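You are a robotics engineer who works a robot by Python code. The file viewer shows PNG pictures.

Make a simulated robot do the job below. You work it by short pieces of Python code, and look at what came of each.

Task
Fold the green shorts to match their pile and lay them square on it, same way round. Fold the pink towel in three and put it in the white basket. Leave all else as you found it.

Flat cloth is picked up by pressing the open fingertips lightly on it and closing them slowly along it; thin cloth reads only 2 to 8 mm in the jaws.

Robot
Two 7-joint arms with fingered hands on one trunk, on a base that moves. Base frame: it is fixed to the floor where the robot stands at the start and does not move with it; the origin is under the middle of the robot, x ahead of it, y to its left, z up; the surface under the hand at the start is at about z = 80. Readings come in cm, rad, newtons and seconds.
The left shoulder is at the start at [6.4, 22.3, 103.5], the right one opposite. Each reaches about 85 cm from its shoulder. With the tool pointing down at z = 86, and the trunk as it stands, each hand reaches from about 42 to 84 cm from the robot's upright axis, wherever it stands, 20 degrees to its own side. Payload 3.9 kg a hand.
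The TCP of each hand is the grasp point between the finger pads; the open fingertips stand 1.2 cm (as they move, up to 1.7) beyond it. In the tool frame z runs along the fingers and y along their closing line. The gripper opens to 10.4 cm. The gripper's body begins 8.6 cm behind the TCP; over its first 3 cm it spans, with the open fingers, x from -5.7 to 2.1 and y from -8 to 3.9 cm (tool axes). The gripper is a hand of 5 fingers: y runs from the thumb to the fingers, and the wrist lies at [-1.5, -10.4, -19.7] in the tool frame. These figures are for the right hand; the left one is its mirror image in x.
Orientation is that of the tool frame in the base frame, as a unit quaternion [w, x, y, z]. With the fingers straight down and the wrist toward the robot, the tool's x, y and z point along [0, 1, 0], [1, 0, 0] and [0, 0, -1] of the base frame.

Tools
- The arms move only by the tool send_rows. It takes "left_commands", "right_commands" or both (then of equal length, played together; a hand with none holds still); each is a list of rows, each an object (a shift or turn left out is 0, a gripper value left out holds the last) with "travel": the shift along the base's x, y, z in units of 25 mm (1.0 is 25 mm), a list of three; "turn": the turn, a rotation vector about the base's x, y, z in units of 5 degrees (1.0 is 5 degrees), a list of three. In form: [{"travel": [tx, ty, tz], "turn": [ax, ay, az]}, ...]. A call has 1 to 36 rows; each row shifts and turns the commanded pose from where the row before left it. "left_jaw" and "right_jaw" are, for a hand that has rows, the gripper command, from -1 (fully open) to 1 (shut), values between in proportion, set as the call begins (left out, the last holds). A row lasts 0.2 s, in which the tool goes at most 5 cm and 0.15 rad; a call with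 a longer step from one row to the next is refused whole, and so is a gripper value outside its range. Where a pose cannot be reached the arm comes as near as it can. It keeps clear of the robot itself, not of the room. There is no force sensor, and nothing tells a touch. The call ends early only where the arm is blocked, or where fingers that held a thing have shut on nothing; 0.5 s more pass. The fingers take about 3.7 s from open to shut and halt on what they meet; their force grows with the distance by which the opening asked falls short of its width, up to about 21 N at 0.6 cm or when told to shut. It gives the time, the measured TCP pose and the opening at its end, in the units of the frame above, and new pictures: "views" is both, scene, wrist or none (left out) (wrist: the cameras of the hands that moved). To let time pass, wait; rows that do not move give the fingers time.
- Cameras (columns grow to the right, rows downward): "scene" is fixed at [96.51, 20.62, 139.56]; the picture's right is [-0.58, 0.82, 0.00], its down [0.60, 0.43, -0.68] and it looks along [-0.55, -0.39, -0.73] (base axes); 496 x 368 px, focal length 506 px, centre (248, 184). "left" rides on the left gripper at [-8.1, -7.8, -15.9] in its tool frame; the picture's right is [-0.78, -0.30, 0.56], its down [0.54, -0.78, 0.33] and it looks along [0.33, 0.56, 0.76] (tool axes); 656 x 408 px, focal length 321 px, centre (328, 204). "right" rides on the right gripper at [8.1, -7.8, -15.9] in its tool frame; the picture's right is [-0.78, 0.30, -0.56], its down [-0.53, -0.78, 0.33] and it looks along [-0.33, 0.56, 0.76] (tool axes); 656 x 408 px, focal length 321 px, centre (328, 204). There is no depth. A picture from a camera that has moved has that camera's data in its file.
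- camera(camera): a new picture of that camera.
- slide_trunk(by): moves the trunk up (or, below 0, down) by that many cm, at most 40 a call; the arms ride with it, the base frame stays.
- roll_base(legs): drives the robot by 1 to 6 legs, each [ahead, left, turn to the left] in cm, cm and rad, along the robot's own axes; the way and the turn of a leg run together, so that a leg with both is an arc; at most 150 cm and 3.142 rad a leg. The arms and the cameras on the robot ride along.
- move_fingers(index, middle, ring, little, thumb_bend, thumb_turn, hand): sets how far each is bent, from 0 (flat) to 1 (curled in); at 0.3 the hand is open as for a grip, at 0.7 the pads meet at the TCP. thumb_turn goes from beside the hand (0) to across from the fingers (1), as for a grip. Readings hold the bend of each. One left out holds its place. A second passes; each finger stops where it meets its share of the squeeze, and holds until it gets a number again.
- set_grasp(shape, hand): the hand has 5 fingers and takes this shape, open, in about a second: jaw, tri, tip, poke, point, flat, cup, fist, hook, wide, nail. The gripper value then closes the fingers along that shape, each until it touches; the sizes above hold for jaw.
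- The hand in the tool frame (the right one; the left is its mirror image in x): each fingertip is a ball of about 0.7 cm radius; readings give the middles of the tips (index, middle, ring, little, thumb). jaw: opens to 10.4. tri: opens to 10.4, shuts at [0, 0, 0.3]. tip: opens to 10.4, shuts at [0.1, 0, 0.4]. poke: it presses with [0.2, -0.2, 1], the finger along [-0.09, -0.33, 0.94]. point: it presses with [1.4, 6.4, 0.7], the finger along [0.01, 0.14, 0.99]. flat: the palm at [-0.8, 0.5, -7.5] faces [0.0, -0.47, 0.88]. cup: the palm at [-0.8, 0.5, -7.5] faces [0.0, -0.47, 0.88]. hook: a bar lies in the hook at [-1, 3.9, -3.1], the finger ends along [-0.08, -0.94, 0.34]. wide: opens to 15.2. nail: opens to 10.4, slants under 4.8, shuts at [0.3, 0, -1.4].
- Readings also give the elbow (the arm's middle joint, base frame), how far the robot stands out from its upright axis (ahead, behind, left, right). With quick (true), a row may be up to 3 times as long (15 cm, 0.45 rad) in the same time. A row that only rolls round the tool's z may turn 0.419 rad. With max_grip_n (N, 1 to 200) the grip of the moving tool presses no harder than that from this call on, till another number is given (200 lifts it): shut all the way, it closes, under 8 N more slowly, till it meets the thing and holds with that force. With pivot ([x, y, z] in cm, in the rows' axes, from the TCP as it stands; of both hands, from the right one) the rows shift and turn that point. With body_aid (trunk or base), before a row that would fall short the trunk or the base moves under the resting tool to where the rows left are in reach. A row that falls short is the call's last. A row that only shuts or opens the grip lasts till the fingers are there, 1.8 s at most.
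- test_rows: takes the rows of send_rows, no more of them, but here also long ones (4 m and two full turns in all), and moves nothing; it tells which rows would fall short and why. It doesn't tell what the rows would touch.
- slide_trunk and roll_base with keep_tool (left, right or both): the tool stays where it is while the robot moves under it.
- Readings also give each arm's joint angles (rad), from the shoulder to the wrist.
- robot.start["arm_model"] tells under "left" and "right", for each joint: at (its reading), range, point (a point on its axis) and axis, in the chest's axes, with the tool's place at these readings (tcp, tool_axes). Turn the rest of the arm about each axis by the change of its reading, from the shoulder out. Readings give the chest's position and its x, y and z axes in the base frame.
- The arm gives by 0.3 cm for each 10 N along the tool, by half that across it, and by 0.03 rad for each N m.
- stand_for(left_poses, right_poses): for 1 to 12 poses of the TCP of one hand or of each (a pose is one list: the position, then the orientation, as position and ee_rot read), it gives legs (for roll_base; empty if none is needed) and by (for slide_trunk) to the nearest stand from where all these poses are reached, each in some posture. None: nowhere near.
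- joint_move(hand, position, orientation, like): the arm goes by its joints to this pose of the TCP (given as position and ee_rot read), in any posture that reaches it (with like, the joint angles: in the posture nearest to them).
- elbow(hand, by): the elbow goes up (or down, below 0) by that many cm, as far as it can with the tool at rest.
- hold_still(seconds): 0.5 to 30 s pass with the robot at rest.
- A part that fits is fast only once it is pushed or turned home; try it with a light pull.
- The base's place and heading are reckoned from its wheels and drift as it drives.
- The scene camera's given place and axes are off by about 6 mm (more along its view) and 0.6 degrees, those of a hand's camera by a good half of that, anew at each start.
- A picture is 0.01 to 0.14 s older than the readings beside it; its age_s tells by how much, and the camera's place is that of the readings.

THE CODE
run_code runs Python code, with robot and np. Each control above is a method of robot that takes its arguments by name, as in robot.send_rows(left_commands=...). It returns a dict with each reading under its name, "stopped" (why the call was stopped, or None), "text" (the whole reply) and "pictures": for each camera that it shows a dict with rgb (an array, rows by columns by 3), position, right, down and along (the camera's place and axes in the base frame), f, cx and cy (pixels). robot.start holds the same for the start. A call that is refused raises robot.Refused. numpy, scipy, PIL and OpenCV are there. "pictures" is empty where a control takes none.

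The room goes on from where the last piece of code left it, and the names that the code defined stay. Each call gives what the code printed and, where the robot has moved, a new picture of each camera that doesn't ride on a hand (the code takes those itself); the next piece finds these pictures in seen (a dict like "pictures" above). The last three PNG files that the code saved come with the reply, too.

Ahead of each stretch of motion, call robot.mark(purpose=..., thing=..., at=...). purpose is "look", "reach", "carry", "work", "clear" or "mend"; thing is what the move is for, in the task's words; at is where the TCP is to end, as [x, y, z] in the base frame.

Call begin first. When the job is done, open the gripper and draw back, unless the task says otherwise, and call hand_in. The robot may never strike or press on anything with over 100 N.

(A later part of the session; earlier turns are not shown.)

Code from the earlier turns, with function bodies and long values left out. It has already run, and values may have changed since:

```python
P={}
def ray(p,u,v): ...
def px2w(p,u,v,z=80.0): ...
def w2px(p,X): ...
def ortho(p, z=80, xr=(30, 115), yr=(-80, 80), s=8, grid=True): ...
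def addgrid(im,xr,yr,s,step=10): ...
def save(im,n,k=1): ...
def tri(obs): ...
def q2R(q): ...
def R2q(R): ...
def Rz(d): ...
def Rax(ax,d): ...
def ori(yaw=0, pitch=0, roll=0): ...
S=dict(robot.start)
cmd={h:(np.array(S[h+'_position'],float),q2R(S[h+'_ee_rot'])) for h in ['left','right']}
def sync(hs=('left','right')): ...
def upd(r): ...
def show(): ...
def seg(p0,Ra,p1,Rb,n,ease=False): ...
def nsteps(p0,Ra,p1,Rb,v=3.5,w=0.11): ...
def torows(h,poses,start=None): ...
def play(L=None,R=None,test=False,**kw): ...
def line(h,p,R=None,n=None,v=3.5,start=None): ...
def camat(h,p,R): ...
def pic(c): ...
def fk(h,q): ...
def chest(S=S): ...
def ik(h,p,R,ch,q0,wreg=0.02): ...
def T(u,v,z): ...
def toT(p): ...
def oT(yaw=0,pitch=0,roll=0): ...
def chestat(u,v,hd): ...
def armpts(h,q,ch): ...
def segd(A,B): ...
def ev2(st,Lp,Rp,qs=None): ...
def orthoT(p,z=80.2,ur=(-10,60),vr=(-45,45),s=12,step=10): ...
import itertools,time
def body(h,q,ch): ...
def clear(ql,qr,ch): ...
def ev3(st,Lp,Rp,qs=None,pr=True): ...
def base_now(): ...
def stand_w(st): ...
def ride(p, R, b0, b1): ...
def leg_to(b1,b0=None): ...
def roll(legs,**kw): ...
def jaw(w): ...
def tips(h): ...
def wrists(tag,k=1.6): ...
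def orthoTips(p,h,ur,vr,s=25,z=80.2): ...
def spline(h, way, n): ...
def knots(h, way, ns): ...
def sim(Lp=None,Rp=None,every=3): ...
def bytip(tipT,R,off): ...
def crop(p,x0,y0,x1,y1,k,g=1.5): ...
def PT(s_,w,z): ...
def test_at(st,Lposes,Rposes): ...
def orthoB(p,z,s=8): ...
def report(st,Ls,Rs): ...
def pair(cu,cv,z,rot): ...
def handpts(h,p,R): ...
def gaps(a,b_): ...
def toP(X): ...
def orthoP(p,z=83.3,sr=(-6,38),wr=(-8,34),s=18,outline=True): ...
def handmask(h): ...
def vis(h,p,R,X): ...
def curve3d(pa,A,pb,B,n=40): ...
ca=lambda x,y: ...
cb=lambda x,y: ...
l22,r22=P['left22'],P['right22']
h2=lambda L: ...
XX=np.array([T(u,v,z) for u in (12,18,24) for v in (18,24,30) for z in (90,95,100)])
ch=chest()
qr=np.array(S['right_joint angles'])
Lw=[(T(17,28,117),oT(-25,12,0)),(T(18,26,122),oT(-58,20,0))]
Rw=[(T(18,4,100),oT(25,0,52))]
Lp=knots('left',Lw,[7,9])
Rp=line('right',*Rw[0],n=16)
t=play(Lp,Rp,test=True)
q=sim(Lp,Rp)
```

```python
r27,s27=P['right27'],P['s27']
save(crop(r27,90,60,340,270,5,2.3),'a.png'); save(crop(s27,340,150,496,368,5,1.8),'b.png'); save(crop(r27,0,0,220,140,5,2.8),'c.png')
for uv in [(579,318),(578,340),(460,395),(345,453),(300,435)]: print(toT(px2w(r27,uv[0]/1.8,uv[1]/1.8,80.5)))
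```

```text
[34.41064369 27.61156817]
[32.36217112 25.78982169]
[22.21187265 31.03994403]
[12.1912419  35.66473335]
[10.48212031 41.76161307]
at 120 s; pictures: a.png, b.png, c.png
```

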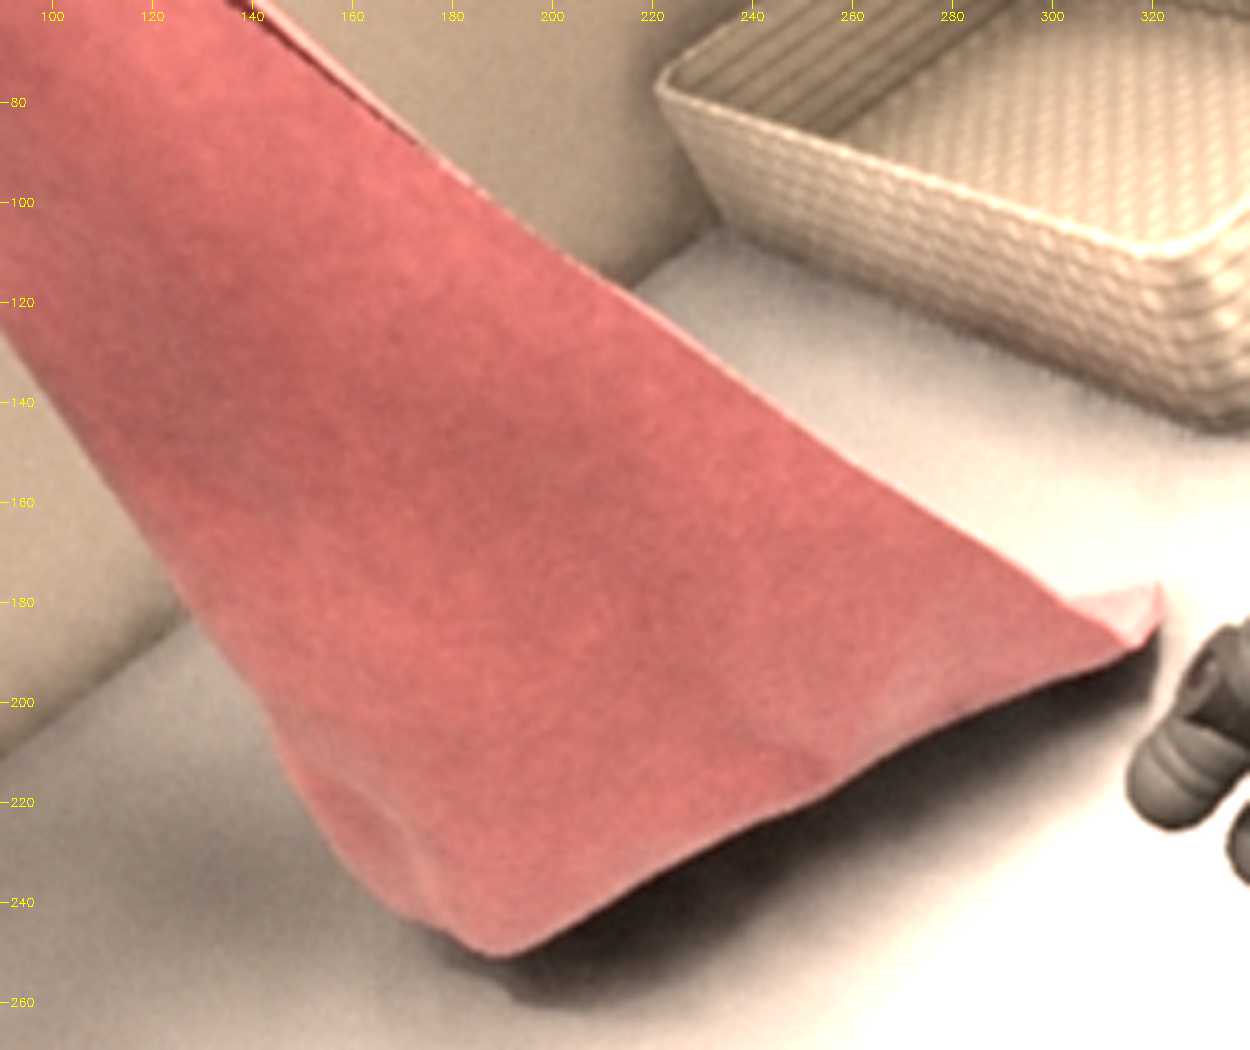

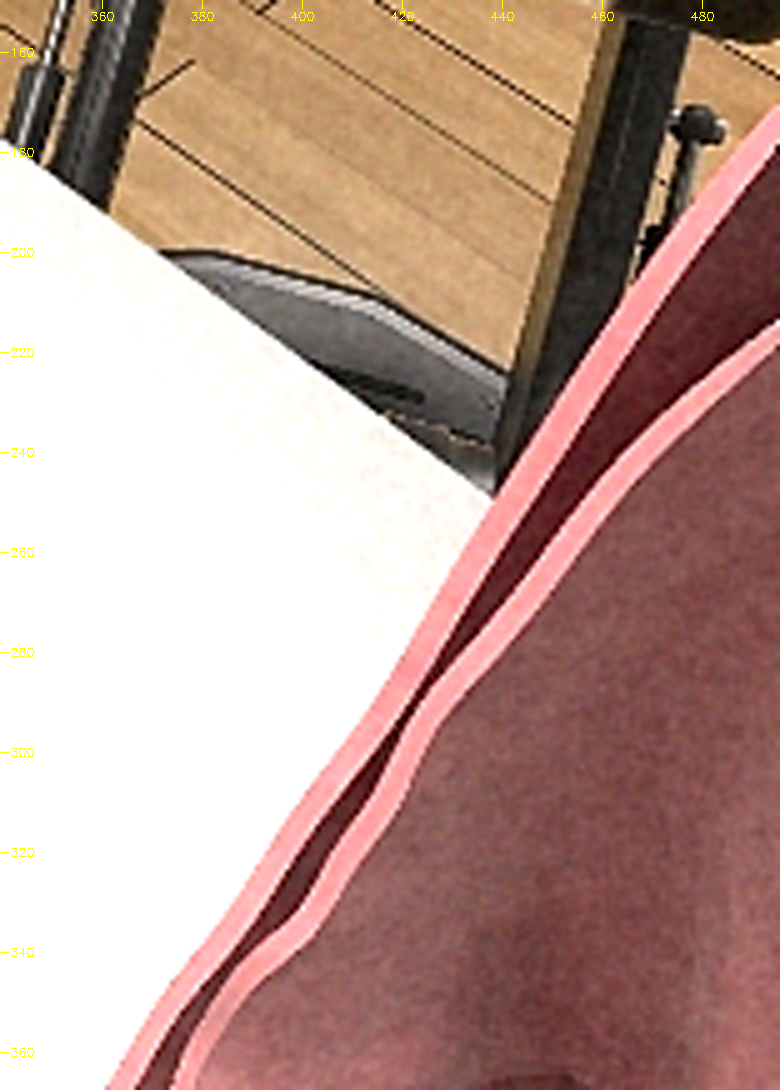

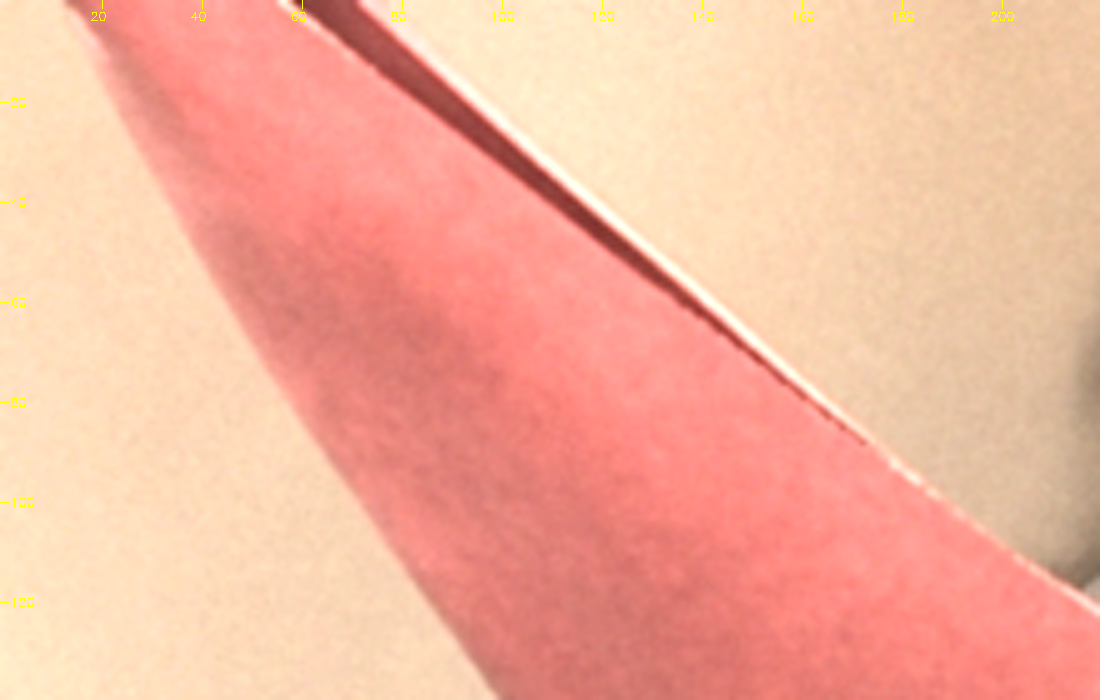

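```python
cs=lambda x,y:(340+x/5-.5,150+y/5-.5); cr=lambda x,y:(90+x/5-.5,60+y/5-.5); cc=lambda x,y:(x/5-.5,y/5-.5)
eR=[cc(*p) for p in [(285,0),(450,110),(600,222),(750,345),(870,445)]]+[cr(*p) for p in [(570,255),(700,352),(850,462),(960,530),(1060,600),(1135,648)]]
eS=[cs(*p) for p in [(778,125),(660,275),(560,420),(490,520),(410,660),(330,775),(240,915),(180,990),(120,1088)]]
print(curve3d(s27,eS,r27,eR))
for uv in [cr(1135,648),cr(1160,583),cr(830,785),cr(500,957)]:
    print([np.round(np.r_[toT(px2w(r27,*uv,z)),z],1).tolist() for z in (80.3,83,86,89)])
Hh=np.array(S['left_position'])
for uv in [cr(1135,648),cr(1160,583),cr(500,957)]:
    print([round(np.linalg.norm(px2w(r27,*uv,z)-Hh),1) for z in (80.3,83,86,89)])
# basket
for k,obs in dict(nearR=[(r27,583/1.8,200/1.8),(P['left26'],665/1.8,270/1.8)],farR=[(r27,725/1.8,77/1.8),(P['left26'],607/1.8,148/1.8)],nearL=[(r27,399/1.8,139/1.8),(l22,88/2,355/2)]).items():
    X,e=tri(obs); print(k,np.round(toT(X),1),round(X[2],1),e)
```

```text
[[1.760e+01 2.420e+01 1.151e+02 3.530e+01]
 [1.840e+01 2.430e+01 1.142e+02 1.060e+01]
 [1.940e+01 2.440e+01 1.126e+02 0.000e+00]
 [2.010e+01 2.440e+01 1.109e+02 1.000e-01]
 [2.090e+01 2.440e+01 1.083e+02 1.000e-01]
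 [2.170e+01 2.430e+01 1.058e+02 1.000e-01]
 [2.280e+01 2.430e+01 1.027e+02 1.000e-01]
 [2.350e+01 2.410e+01 1.008e+02 2.000e-01]
 [2.440e+01 2.410e+01 9.840e+01 1.000e-01]]
[[32.0, 26.6, 80.3], [30.7, 24.2, 83.0], [29.2, 21.4, 86.0], [27.7, 18.7, 89.0]]
[[34.6, 27.9, 80.3], [33.1, 25.3, 83.0], [31.4, 22.5, 86.0], [29.7, 19.6, 89.0]]
[[22.6, 31.7, 80.3], [22.0, 28.9, 83.0], [21.3, 25.7, 86.0], [20.6, 22.5, 89.0]]
[[12.0, 36.4, 80.3], [12.2, 33.2, 83.0], [12.4, 29.6, 86.0], [12.6, 26.0, 89.0]]
[np.float64(43.9), np.float64(41.0), np.float64(37.9), np.float64(35.1)]
[np.float64(44.9), np.float64(41.8), np.float64(38.5), np.float64(35.5)]
[np.float64(43.3), np.float64(40.0), np.float64(36.6), np.float64(33.4)]
nearR [41. 30.] 88.4 [array([ 0.3, -1.3]), array([0.7, 1. ])]
farR [62.  29.7] 88.2 [array([-0.3,  0.9]), array([-0.4, -0.7])]
nearL [37.2 50.5] 96.3 [array([ -6.7, -18. ]), array([48.1,  2.4])]
at 120 s; pictures: none, as the robot has not moved
```

```python
Lw=[(T(16,14,123),oT(-85,22,0))]; Rw=[(T(20,-10,99),oT(35,0,52))]
Lp=line('left',*Lw[0],n=10); Rp=line('right',*Rw[0],n=10)
t=play(Lp,Rp,test=True); q=sim(Lp,Rp); print(q)
if 'every row' in t['text']:
    robot.mark(purpose='carry',thing='pink towel',at=[float(x) for x in Lw[-1][0]])
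    r=play(Lp,Rp); show()
    wrists('28',1.8); P['s28']=pic('scene'); save(P['s28']['rgb'],'c.png',2.5)
```

```text
left hand would fall short: row 8, 10 (row 8: the arm is stretched; short by 0.6 cm and 0.017 rad; the last pose is in reach with the trunk moved by 5.0 cm; with body_aid the robot looks for a place from which the rows are in reach)
left fingertips at the last pose, as now bent (base frame): [[65.5, 10.3, 122.7], [67.2, 10.2, 122.5], [68.9, 10.1, 122.9], [70.4, 10.2, 124.1], [66.3, 11.3, 122.3]]
right fingertips at the last pose, as now bent (base frame): [[67.3, -11.9, 99.2], [67.7, -13.0, 97.9], [68.2, -14.1, 96.8], [69.1, -15.7, 96.4], [61.4, -14.7, 98.8]]
2  l err 0.0 elb [-12.  36. 119.] wr [ 12.  39. 137.] r err 0.0 elb [  2. -44. 103.] wr [ 17. -19. 111.] clr 27.8
5  l err 0.0 elb [-11.  32. 120.] wr [ 14.  35. 137.] r err 0.0 elb [ -1. -46. 104.] wr [ 19. -24. 110.] clr 28.5
8  l err 0.5 elb [-10.  27. 121.] wr [ 15.  32. 137.] r err 0.0 elb [ -3. -47. 105.] wr [ 21. -29. 110.] clr 29.1
9  l err 0.6 elb [-10.  27. 121.] wr [ 15.  31. 137.] r err 0.0 elb [ -3. -47. 105.] wr [ 21. -29. 110.] clr 29.2
{'left': array([ 2.30715986, -0.20586024, -1.03034885,  0.12665942,  2.33704613,
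       -1.84257132, -1.06445203]), 'right': array([ 1.37523104,  1.67622885, -1.01280651,  1.88206995,  2.43532597,
       -0.96205919,  0.21676608])}
at 120 s; pictures: scene
```

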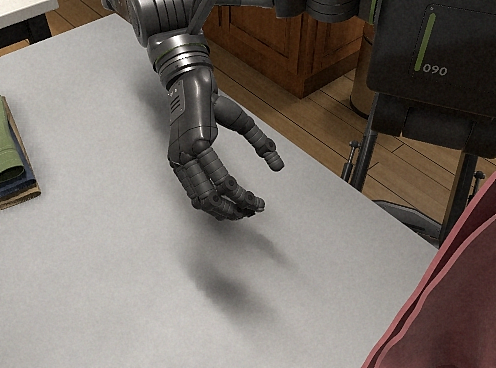

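```python
st4=(-33.5,10,0); b4=stand_w(st4)
robot.mark(purpose='carry',thing='pink towel',at=[float(x) for x in ride(*cmd['left'],base_now(),b4)[0]])
print(leg_to(b4))
r=roll([leg_to(b4)]); show(); print(toT(S['robot x, y, heading']),toT(S['left_position']),toT(S['right_position']))
wrists('28',1.8); P['s28']=pic('scene'); save(P['s28']['rgb'],'c.png',2.5)
```

```text
[1.7912127920390304, 10.362654205869195, -0.4773647782712288]
roll took 2.4000000000000057 None
t 122.4 stopped None base [16.96, 17.95, -0.242] chest [19.51, 17.15, 104.19] trunk [-16.1, 23.0]
left [72.83, 4.15, 121.97] cmd [ 72.83   4.15 121.97] rot err 0.000 w 0.0 q [2.189, 0.164, -1.018, 0.611, 2.1, -1.58, -0.71] elb [57.8, 34.6, 118.0]
right [58.37, -12.44, 99.9] cmd [ 58.37 -12.44  99.9 ] rot err 0.000 w 5.01 q [1.419, 1.375, -0.925, 2.155, 1.679, -0.808, 1.145] elb [17.6, -38.0, 102.0]
[-33.65445141   9.65719939] [23.89397085  9.38152744] [ 13.74042244 -10.14346052]
at 124 s; pictures: scene, a.png, b.png, c.png
```

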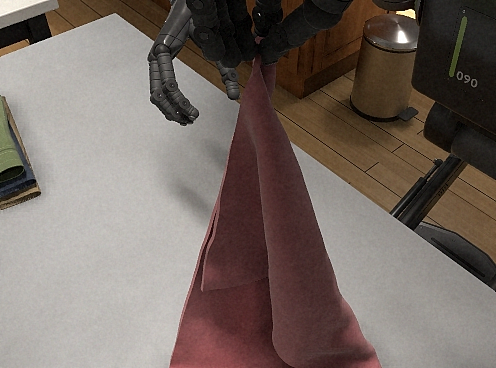

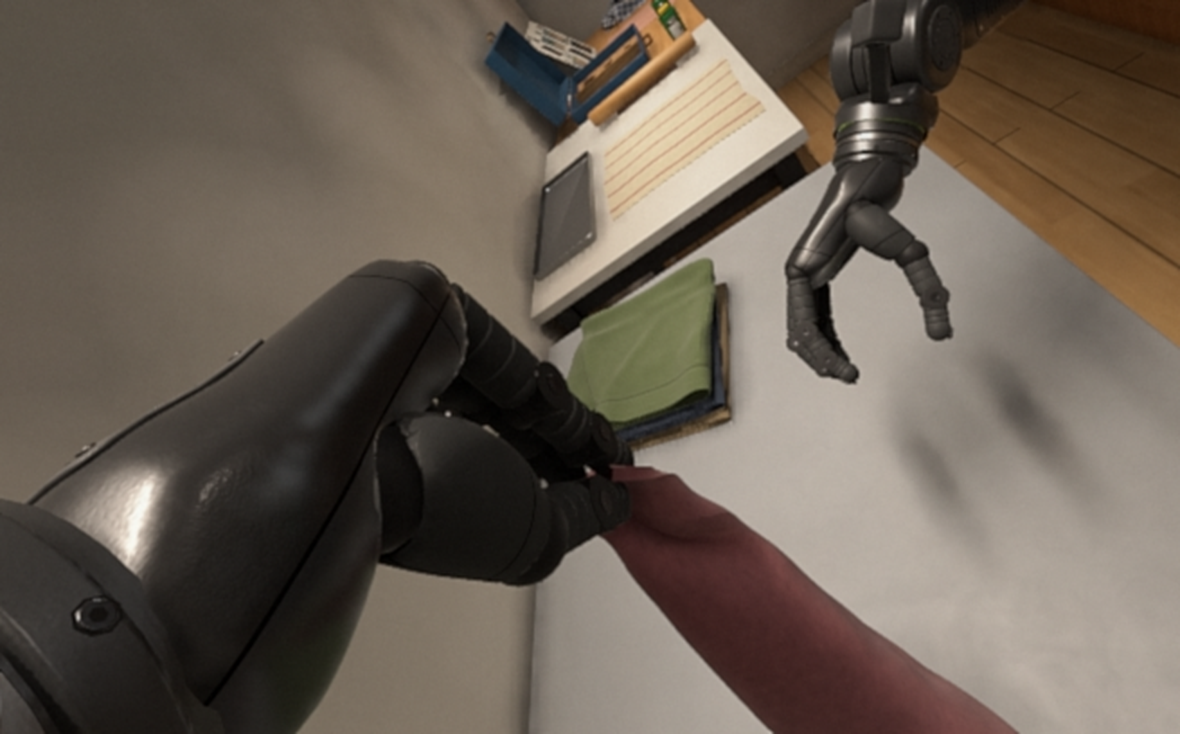

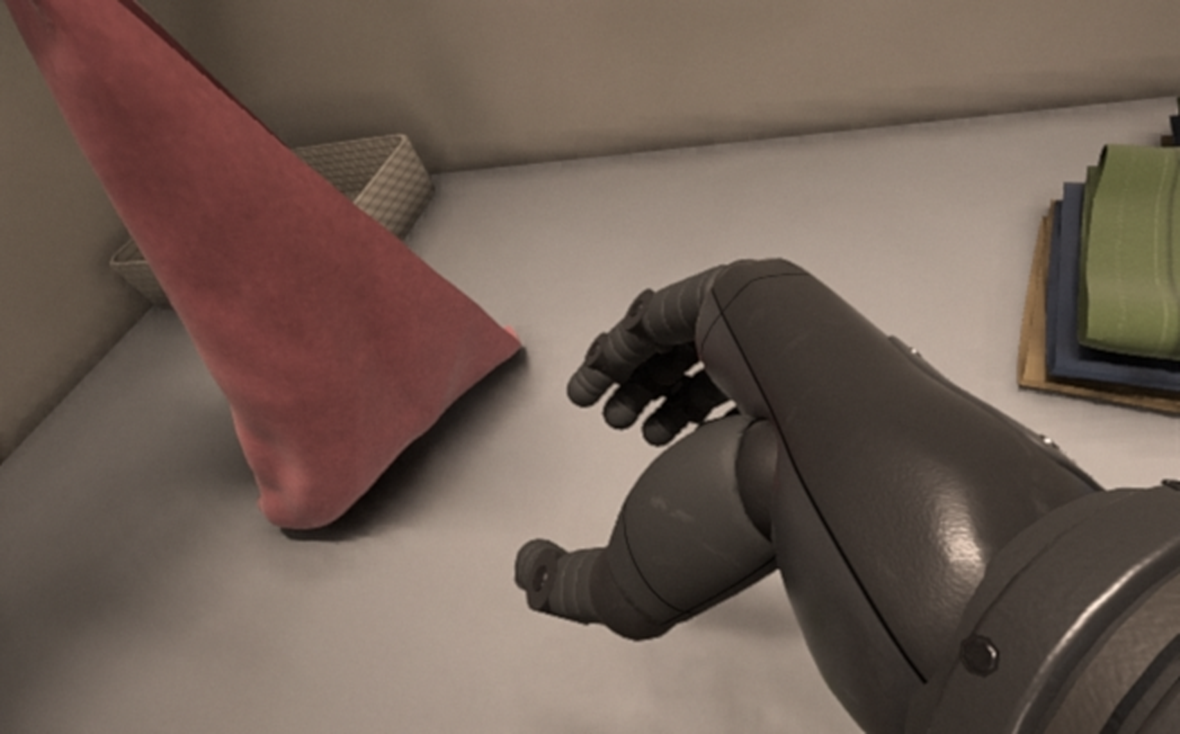

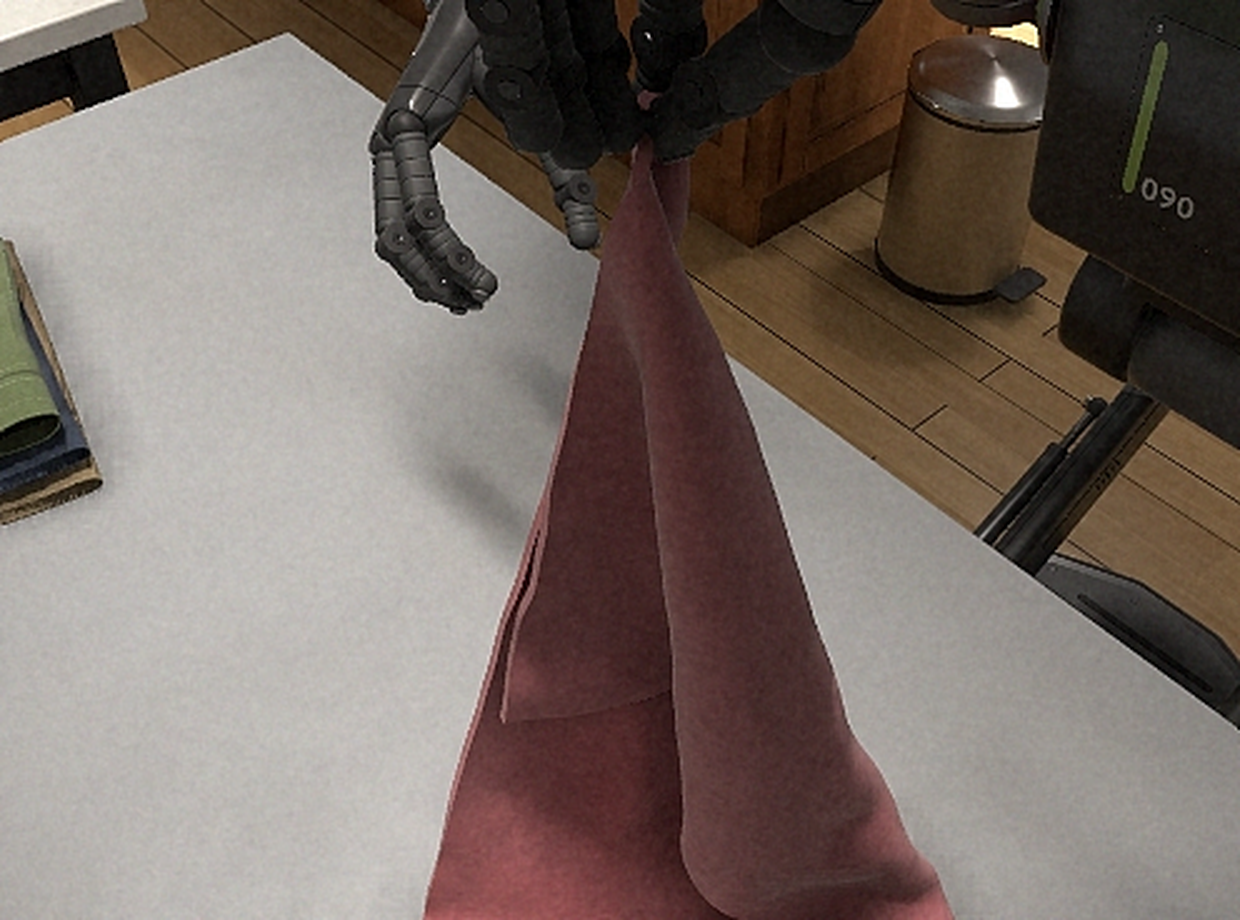

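```python
Lw=[(T(21,11,130),oT(-55,30,0)),(T(18,12,138),oT(-15,38,0))]; Rw=[(T(19,-15,98),oT(20,0,52))]
Lp=knots('left',Lw,[8,9]); Rp=line('right',*Rw[0],n=17)
t=play(Lp,Rp,test=True); q=sim(Lp,Rp); print(q)
if 'every row' in t['text']:
    robot.mark(purpose='work',thing='pink towel',at=[float(x) for x in Lw[-1][0]])
    r=play(Lp,Rp); show(); print(toT(S['left_elbow']))
    time.sleep(1.5)
    wrists('29',1.8); P['s29']=pic('scene'); save(P['s29']['rgb'],'c.png',2.5)
```

```text
every row is in reach
left fingertips at the last pose, as now bent (base frame): [[67.7, 7.4, 137.8], [68.5, 9.0, 137.6], [69.1, 10.6, 137.9], [69.2, 12.2, 139.1], [67.3, 8.4, 137.3]]
right fingertips at the last pose, as now bent (base frame): [[65.5, -17.2, 98.3], [65.6, -18.3, 97.0], [65.8, -19.6, 95.8], [66.2, -21.3, 95.5], [59.1, -18.3, 97.9]]
2  l err 0.0 elb [  1.  40. 118.] wr [ 19.  27. 139.] r err 0.0 elb [-19. -45. 102.] wr [  4. -27. 111.] clr 29.4
5  l err 0.0 elb [ -0.  43. 119.] wr [ 15.  28. 141.] r err 0.0 elb [-18. -44. 101.] wr [  6. -29. 110.] clr 31.8
8  l err 0.0 elb [ -2.  44. 121.] wr [ 10.  27. 143.] r err 0.0 elb [-17. -44. 100.] wr [  9. -31. 110.] clr 33.6
11  l err 0.0 elb [ -4.  44. 123.] wr [  5.  24. 144.] r err 0.0 elb [-15. -43.  99.] wr [ 12. -32. 109.] clr 33.6
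14  l err 0.0 elb [ -6.  43. 126.] wr [  1.  21. 146.] r err 0.0 elb [-13. -42.  99.] wr [ 14. -34. 109.] clr 33.6
16  l err 0.0 elb [ -8.  41. 128.] wr [ -1.  19. 147.] r err 0.0 elb [-13. -42.  99.] wr [ 15. -34. 109.] clr 33.6
{'left': array([ 2.647492  ,  0.36438835, -1.32944735,  1.31551936,  1.331541  ,
       -1.36100628,  0.82452482]), 'right': array([ 1.37253481,  1.1172511 , -0.85557268,  1.5587821 ,  2.14624323,
       -1.17403214,  0.29794797])}
t 128.0 stopped None base [16.97, 17.96, -0.242] chest [19.52, 17.26, 104.16] trunk [-16.1, 23.0]
left [67.76, 8.21, 138.01] cmd [ 67.72   8.08 138.  ] rot err 0.006 w 0.0 q [2.681, 0.374, -1.372, 1.323, 1.361, -1.337, 0.834] elb [49.1, 43.4, 128.6]
right [62.35, -18.26, 98.01] cmd [ 62.34 -18.4   98.  ] rot err 0.004 w 5.01 q [1.372, 1.126, -0.853, 1.574, 2.147, -1.166, 0.304] elb [25.1, -36.8, 98.8]
[-8.39999163 41.95107437]
at 131 s; pictures: scene, a.png, b.png, c.png
```

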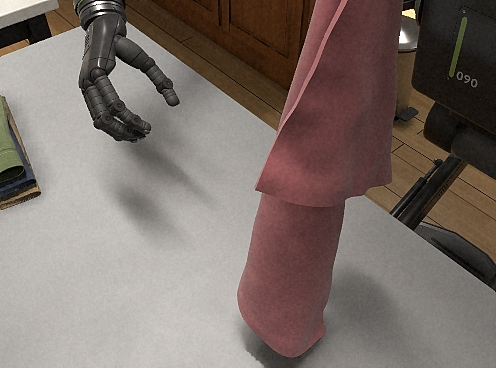

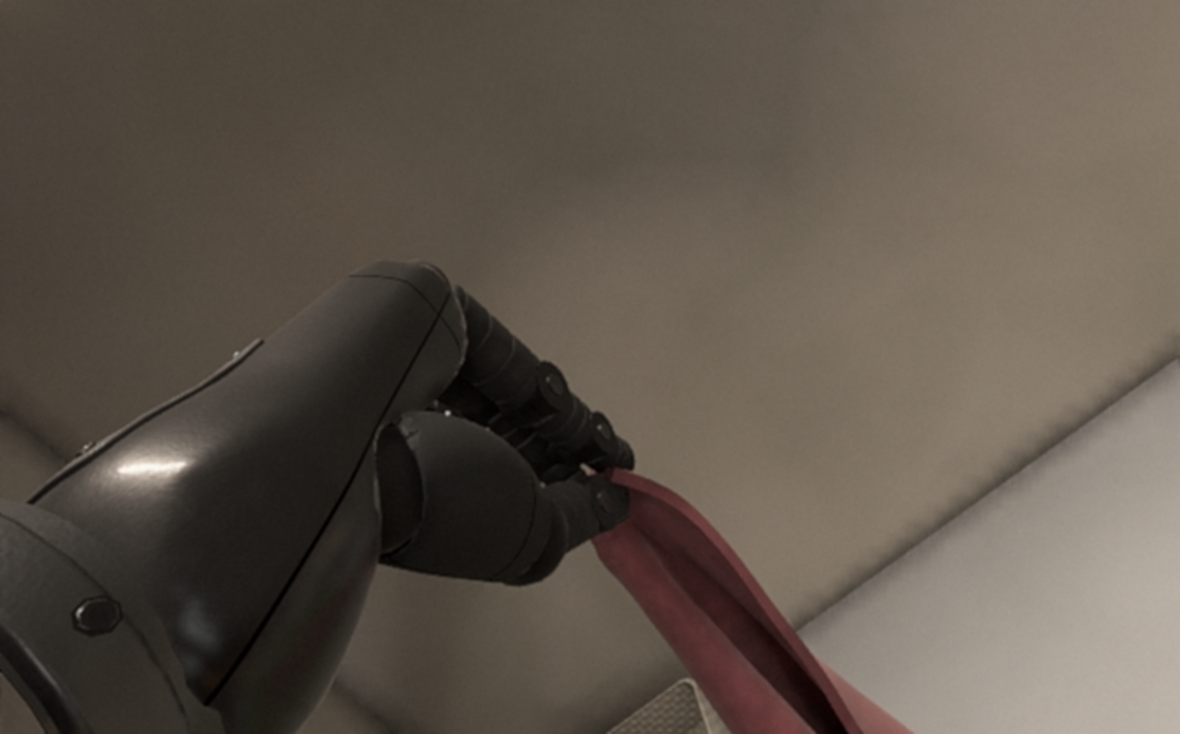

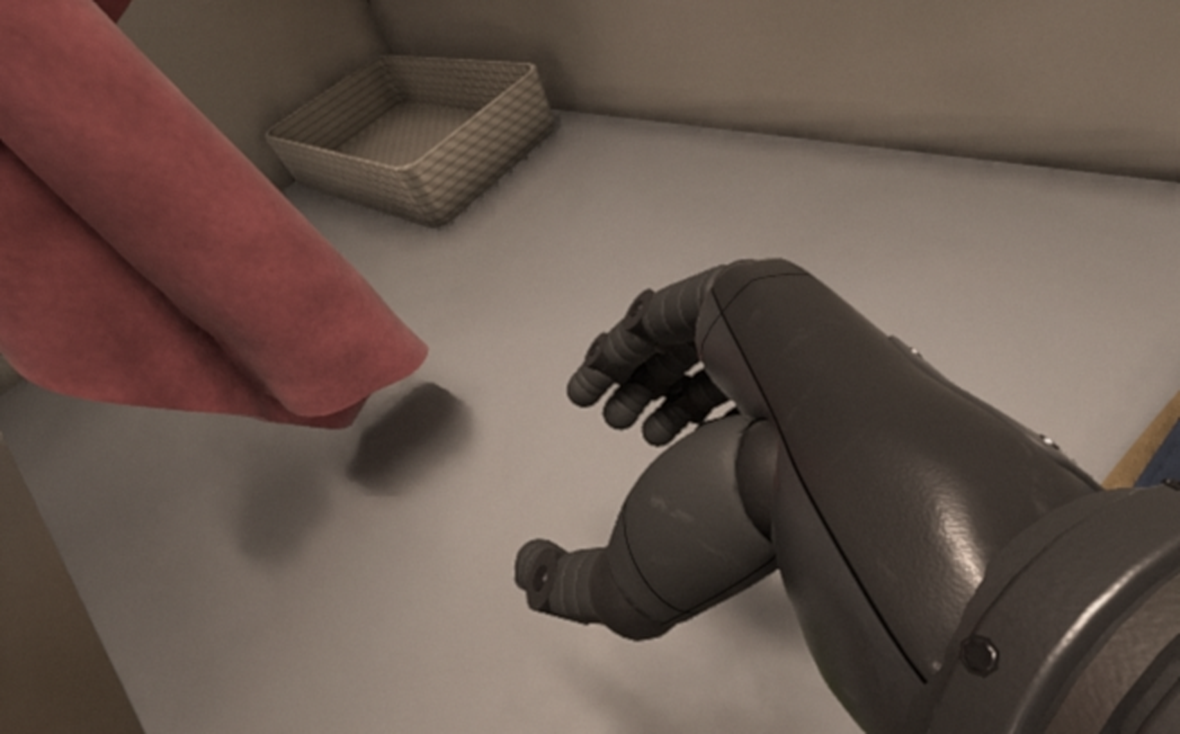

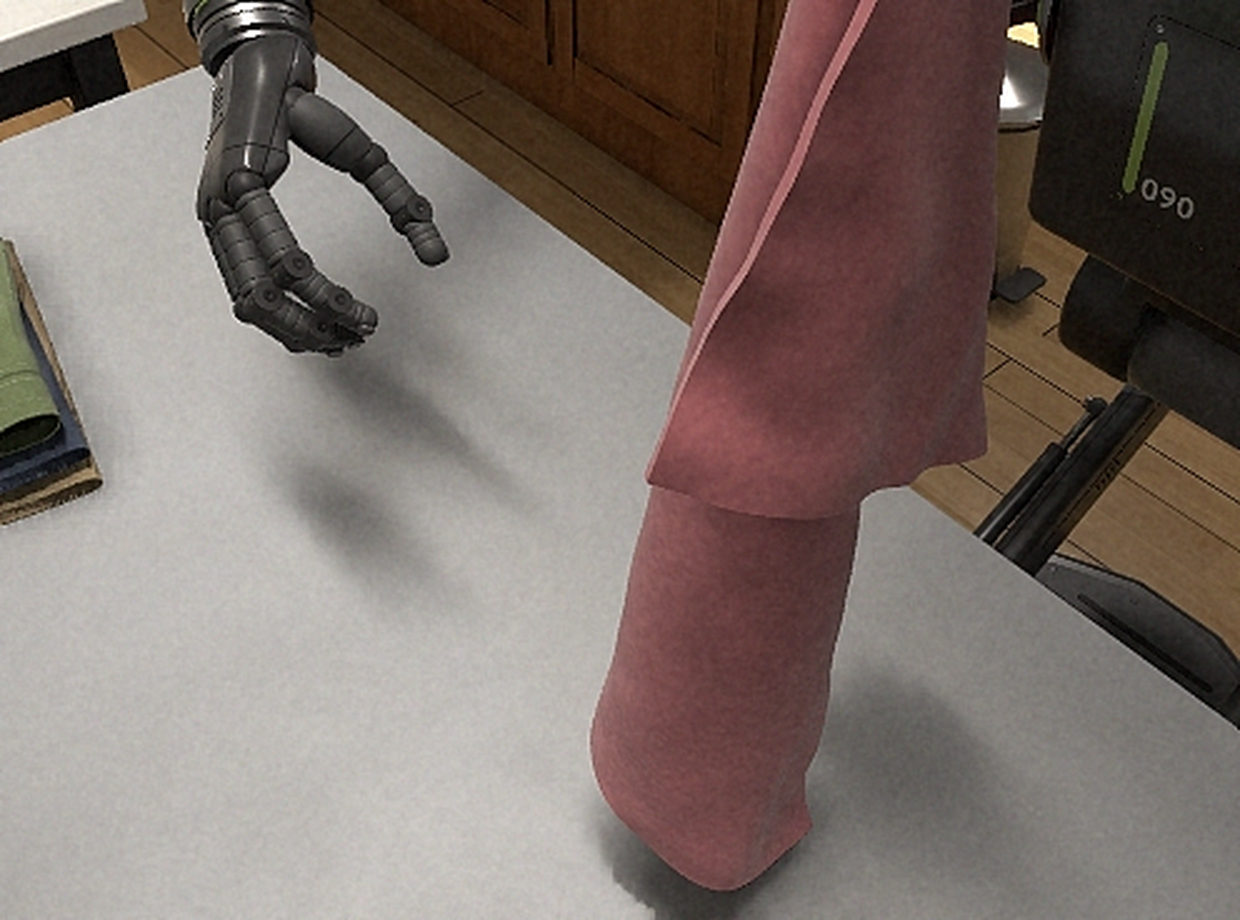

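```python
s29,r29=P['s29'],P['right29']; Hh=np.array(S['left_position'])
for z in (106,108,110,112,114):
    X=px2w(s29,259,191,z); print(z,np.round(toT(X),1),round(np.linalg.norm(X-Hh),1),np.round(w2px(r29,X)))
save(crop(r29,0,0,120,80,7,2.5),'a.png')
XX=np.array([T(u,v,z) for u in (17,22,27) for v in (6,12) for z in (104,110,116,122)])
ch=chest(); qr=np.array(S['right_joint angles'])
for pos in [(22,-4,112),(22,-6,110),(24,-4,114)]:
  for yaw,pt,rl in [(20,0,60),(20,0,75),(35,0,70),(5,0,70),(20,0,88)]:
    R=oT(yaw,pt,rl); q,e=ik('right',T(*pos),R,ch,qr); A=armpts('right',q,ch)
    print(pos,yaw,pt,rl,'vis %.2f err %.1f'%(vis('right',T(*pos),R,XX),e),'elbow',np.round(np.r_[toT(A[1]),A[1][2]]),np.round(q,1))
```

```text
106 [22.5  8.8] 32.5 [116.  69.]
108 [23.7 10.1] 30.6 [104.  38.]
110 [24.9 11.5] 28.9 [93.  7.]
112 [26.2 12.8] 27.3 [ 81. -25.]
114 [27.4 14.1] 25.8 [ 69. -57.]
(22, -4, 112) 20 0 60 vis 0.96 err 0.0 elbow [ -4. -36. 104.] [ 1.7  0.8 -0.9  1.4  2.1 -1.2  0.7]
(22, -4, 112) 20 0 75 vis 0.92 err 0.0 elbow [ -5. -36. 100.] [ 1.6  0.8 -0.9  1.5  2.2 -1.1  0.7]
(22, -4, 112) 35 0 70 vis 0.92 err 0.0 elbow [ -1. -32. 102.] [ 1.7  0.7 -0.9  1.1  2.3 -1.4  0.4]
(22, -4, 112) 5 0 70 vis 0.92 err 0.0 elbow [ -8. -39. 101.] [ 1.6  1.  -0.9  1.7  1.9 -0.9  1. ]
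(22, -4, 112) 20 0 88 vis 0.75 err 0.0 elbow [ -6. -37.  97.] [ 1.4  0.8 -0.8  1.5  2.4 -0.9  0.6]
(22, -6, 110) 20 0 60 vis 1.00 err 0.0 elbow [ -5. -37. 102.] [ 1.7  0.9 -0.9  1.4  2.1 -1.2  0.6]
(22, -6, 110) 20 0 75 vis 0.96 err 0.0 elbow [ -6. -37.  99.] [ 1.5  0.9 -0.8  1.5  2.3 -1.1  0.6]
(22, -6, 110) 35 0 70 vis 0.96 err 0.0 elbow [ -2. -33. 101.] [ 1.6  0.7 -0.8  1.1  2.3 -1.4  0.4]
(22, -6, 110) 5 0 70 vis 0.92 err 0.0 elbow [ -9. -40. 101.] [ 1.5  1.  -0.9  1.7  2.  -0.9  0.9]
(22, -6, 110) 20 0 88 vis 0.88 err 0.0 elbow [ -7. -37.  96.] [ 1.4  0.9 -0.7  1.5  2.4 -1.   0.6]
(24, -4, 114) 20 0 60 vis 1.00 err 0.0 elbow [ -3. -34. 105.] [ 1.8  0.7 -0.9  1.3  2.1 -1.2  0.6]
(24, -4, 114) 20 0 75 vis 0.88 err 0.0 elbow [ -3. -35. 102.] [ 1.6  0.8 -0.9  1.3  2.2 -1.1  0.6]
(24, -4, 114) 35 0 70 vis 0.83 err 0.0 elbow [  0. -30. 104.] [ 1.7  0.6 -0.9  1.   2.3 -1.5  0.4]
(24, -4, 114) 5 0 70 vis 0.96 err 0.0 elbow [ -6. -37. 102.] [ 1.6  0.9 -0.9  1.6  1.9 -0.9  1. ]
(24, -4, 114) 20 0 88 vis 0.67 err 0.0 elbow [ -4. -35.  99.] [ 1.5  0.8 -0.8  1.4  2.4 -1.   0.6]
at 131 s; pictures: a.png
```

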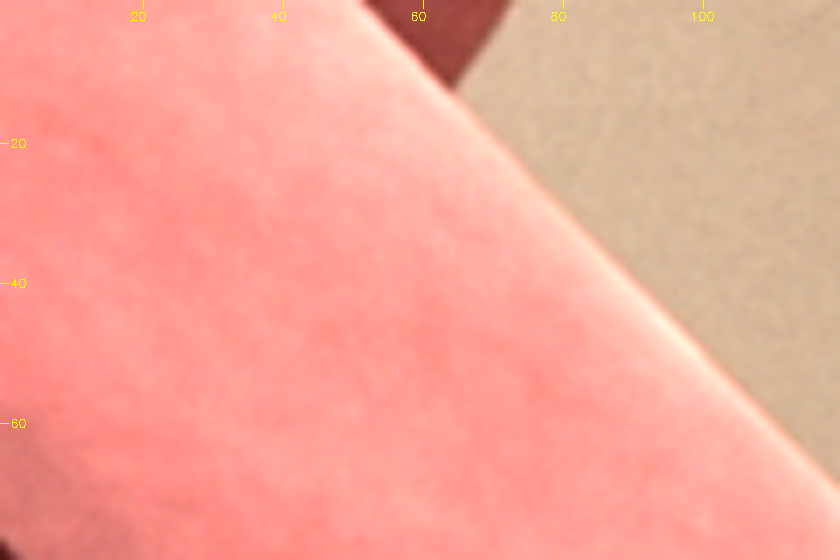

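```python
Lw=[(T(18,12,138),oT(-55,38,0))]; Rw=[(T(22,-7,111),oT(10,0,62))]
Lp=line('left',*Lw[0],n=10); Rp=line('right',*Rw[0],n=10)
t=play(Lp,Rp,test=True); q=sim(Lp,Rp,every=5); print(q)
if 'every row' in t['text']:
    robot.mark(purpose='reach',thing='pink towel',at=[float(x) for x in Rw[-1][0]])
    r=play(Lp,Rp,right_jaw=jaw(4.5)); show()
    time.sleep(1.5)
    wrists('30',1.8); P['s30']=pic('scene'); save(P['s30']['rgb'],'c.png',2.5)
```

```text
every row is in reach
left fingertips at the last pose, as now bent (base frame): [[67.2, 7.5, 137.9], [68.7, 8.4, 137.6], [70.2, 9.2, 137.9], [71.4, 10.3, 139.1], [67.5, 8.6, 137.3]]
right fingertips at the last pose, as now bent (base frame): [[70.4, -10.7, 111.4], [70.3, -11.6, 109.9], [70.4, -12.7, 108.5], [70.5, -14.4, 107.9], [63.9, -10.7, 110.9]]
4  l err 0.0 elb [ -6.  44. 125.] wr [  2.  25. 147.] r err 0.0 elb [-10. -40. 100.] wr [ 15. -30. 114.] clr 33.6
9  l err 0.0 elb [ -3.  44. 122.] wr [  8.  30. 147.] r err 0.0 elb [ -8. -39. 102.] wr [ 15. -27. 119.] clr 29.5
{'left': array([ 2.38612347,  0.41947476, -1.00883427,  1.10193949,  1.82241074,
       -1.20265954,  0.04878257]), 'right': array([ 1.64512395,  0.95519561, -0.89343316,  1.58004326,  1.99440565,
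       -1.06538496,  0.81751371])}
t 136.3 stopped None base [16.97, 17.96, -0.242] chest [19.56, 17.29, 104.22] trunk [-16.1, 23.0]
left [67.71, 8.2, 138.05] cmd [ 67.72   8.08 138.  ] rot err 0.006 w 0.0 q [2.405, 0.436, -1.042, 1.117, 1.855, -1.182, 0.049] elb [54.5, 44.3, 122.6]
right [67.19, -11.18, 110.97] cmd [ 67.14 -11.33 111.  ] rot err 0.003 w 4.51 q [1.642, 0.958, -0.887, 1.593, 1.986, -1.065, 0.834] elb [31.0, -35.2, 102.4]
at 138 s; pictures: scene, a.png, b.png, c.png
```

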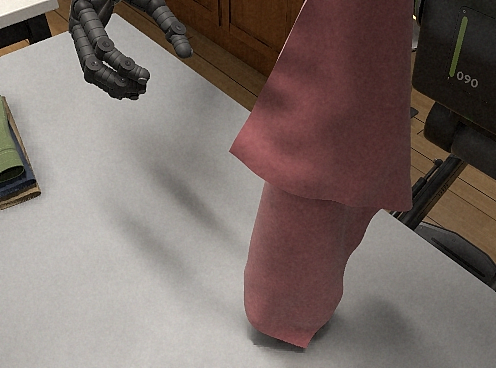

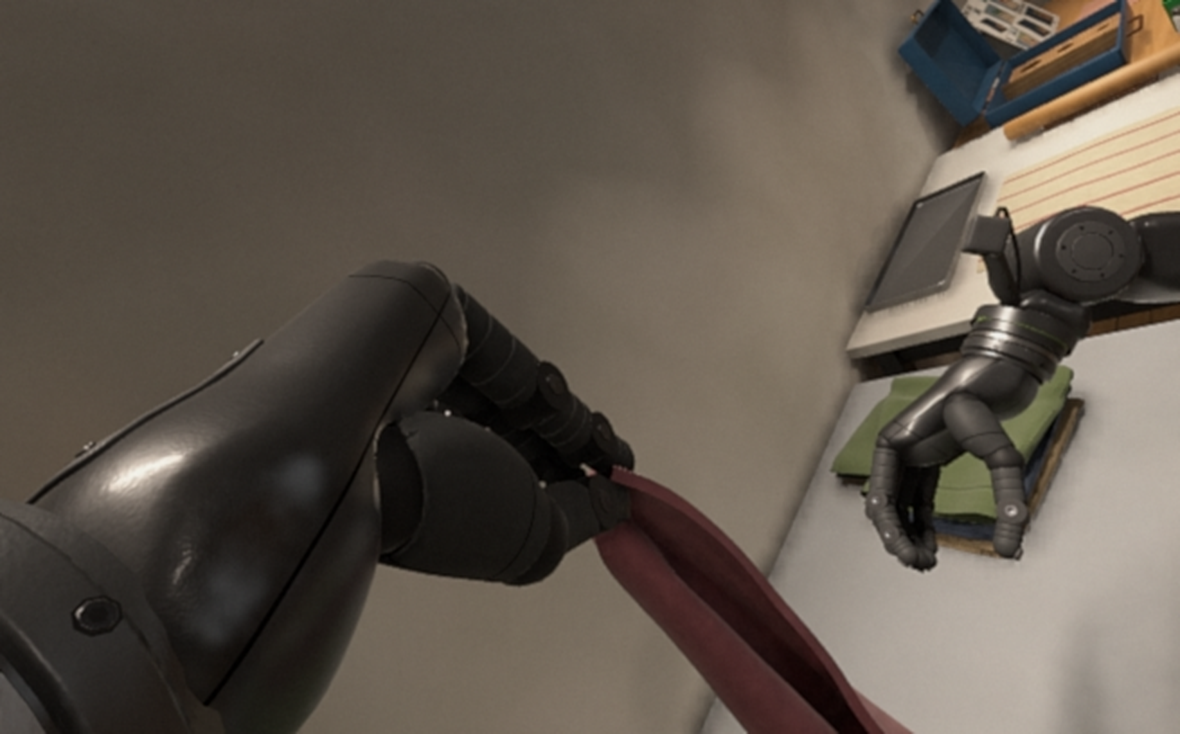

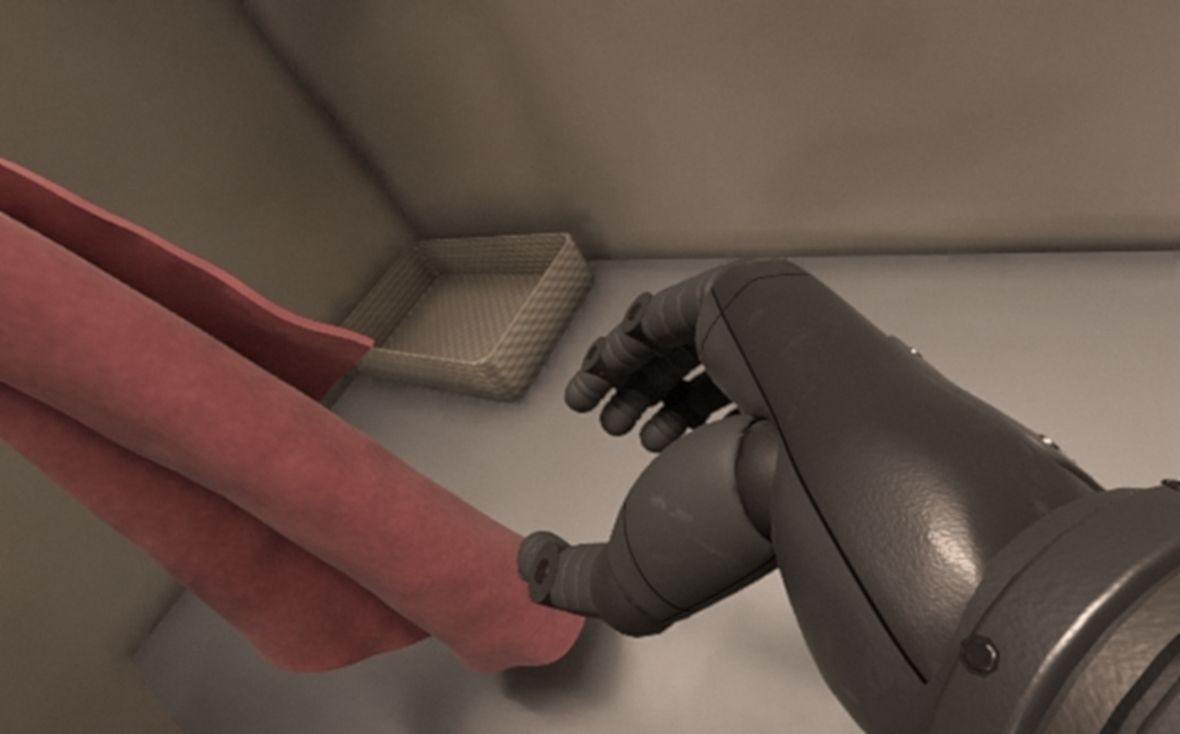

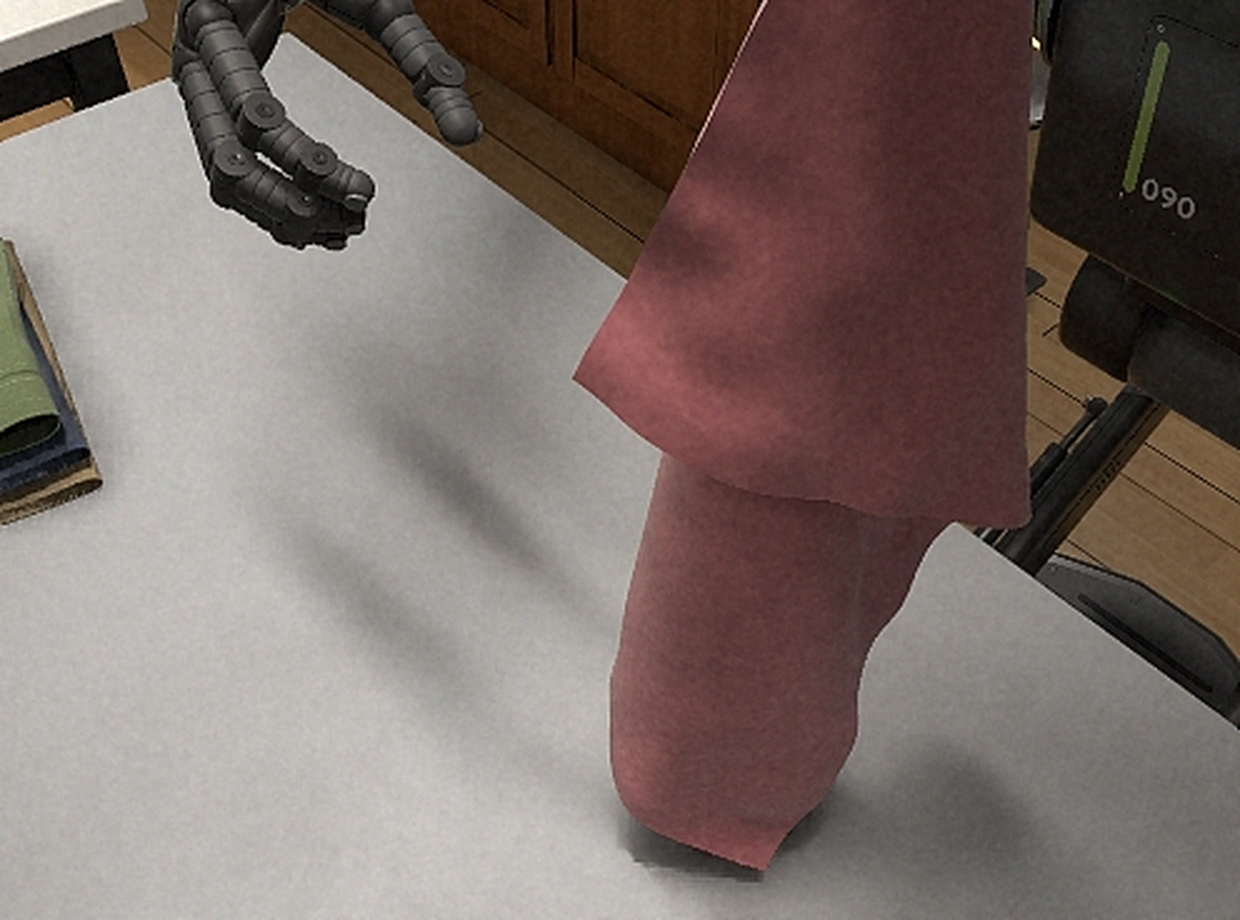

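```python
def pink(p):
    a=p['rgb'].astype(float); return (a[...,0]>1.35*a[...,1])&(a[...,2]>0.85*a[...,1])&(a[...,0]>35)
def leftmost(p,y0,y1,x0,x1):
    m=pink(p)[y0:y1,x0:x1]; ys,xs=np.nonzero(m); i=xs==xs.min(); return xs.min()+x0,ys[i].mean()+y0
for i in range(4):
    s_=pic('scene'); print(leftmost(s_,120,190,200,300)); time.sleep(0.3)
r30=pic('right'); s30=pic('scene')
save(crop(r30,100,120,260,260,6,2.4),'a.png'); save(crop(s30,200,60,360,220,6,1.6),'b.png')
X,e=tri([(s30,229,151),(r30,207.5,191)]); print(toT(X),X[2],e)
for t_ in tips('right')[[0,4]]: print(w2px(s30,T(*t_)))
```

```text
(np.int64(229), np.float64(151.0))
(np.int64(229), np.float64(150.5))
(np.int64(229), np.float64(151.0))
(np.int64(229), np.float64(151.0))
[25.38427099  8.01858275] 112.04119388390905 [array([-2.9,  1. ]), array([-2.5,  1.4])]
[137.92545413  79.0015805 ]
[180.2181934   55.22271025]
at 138 s; pictures: a.png, b.png
```

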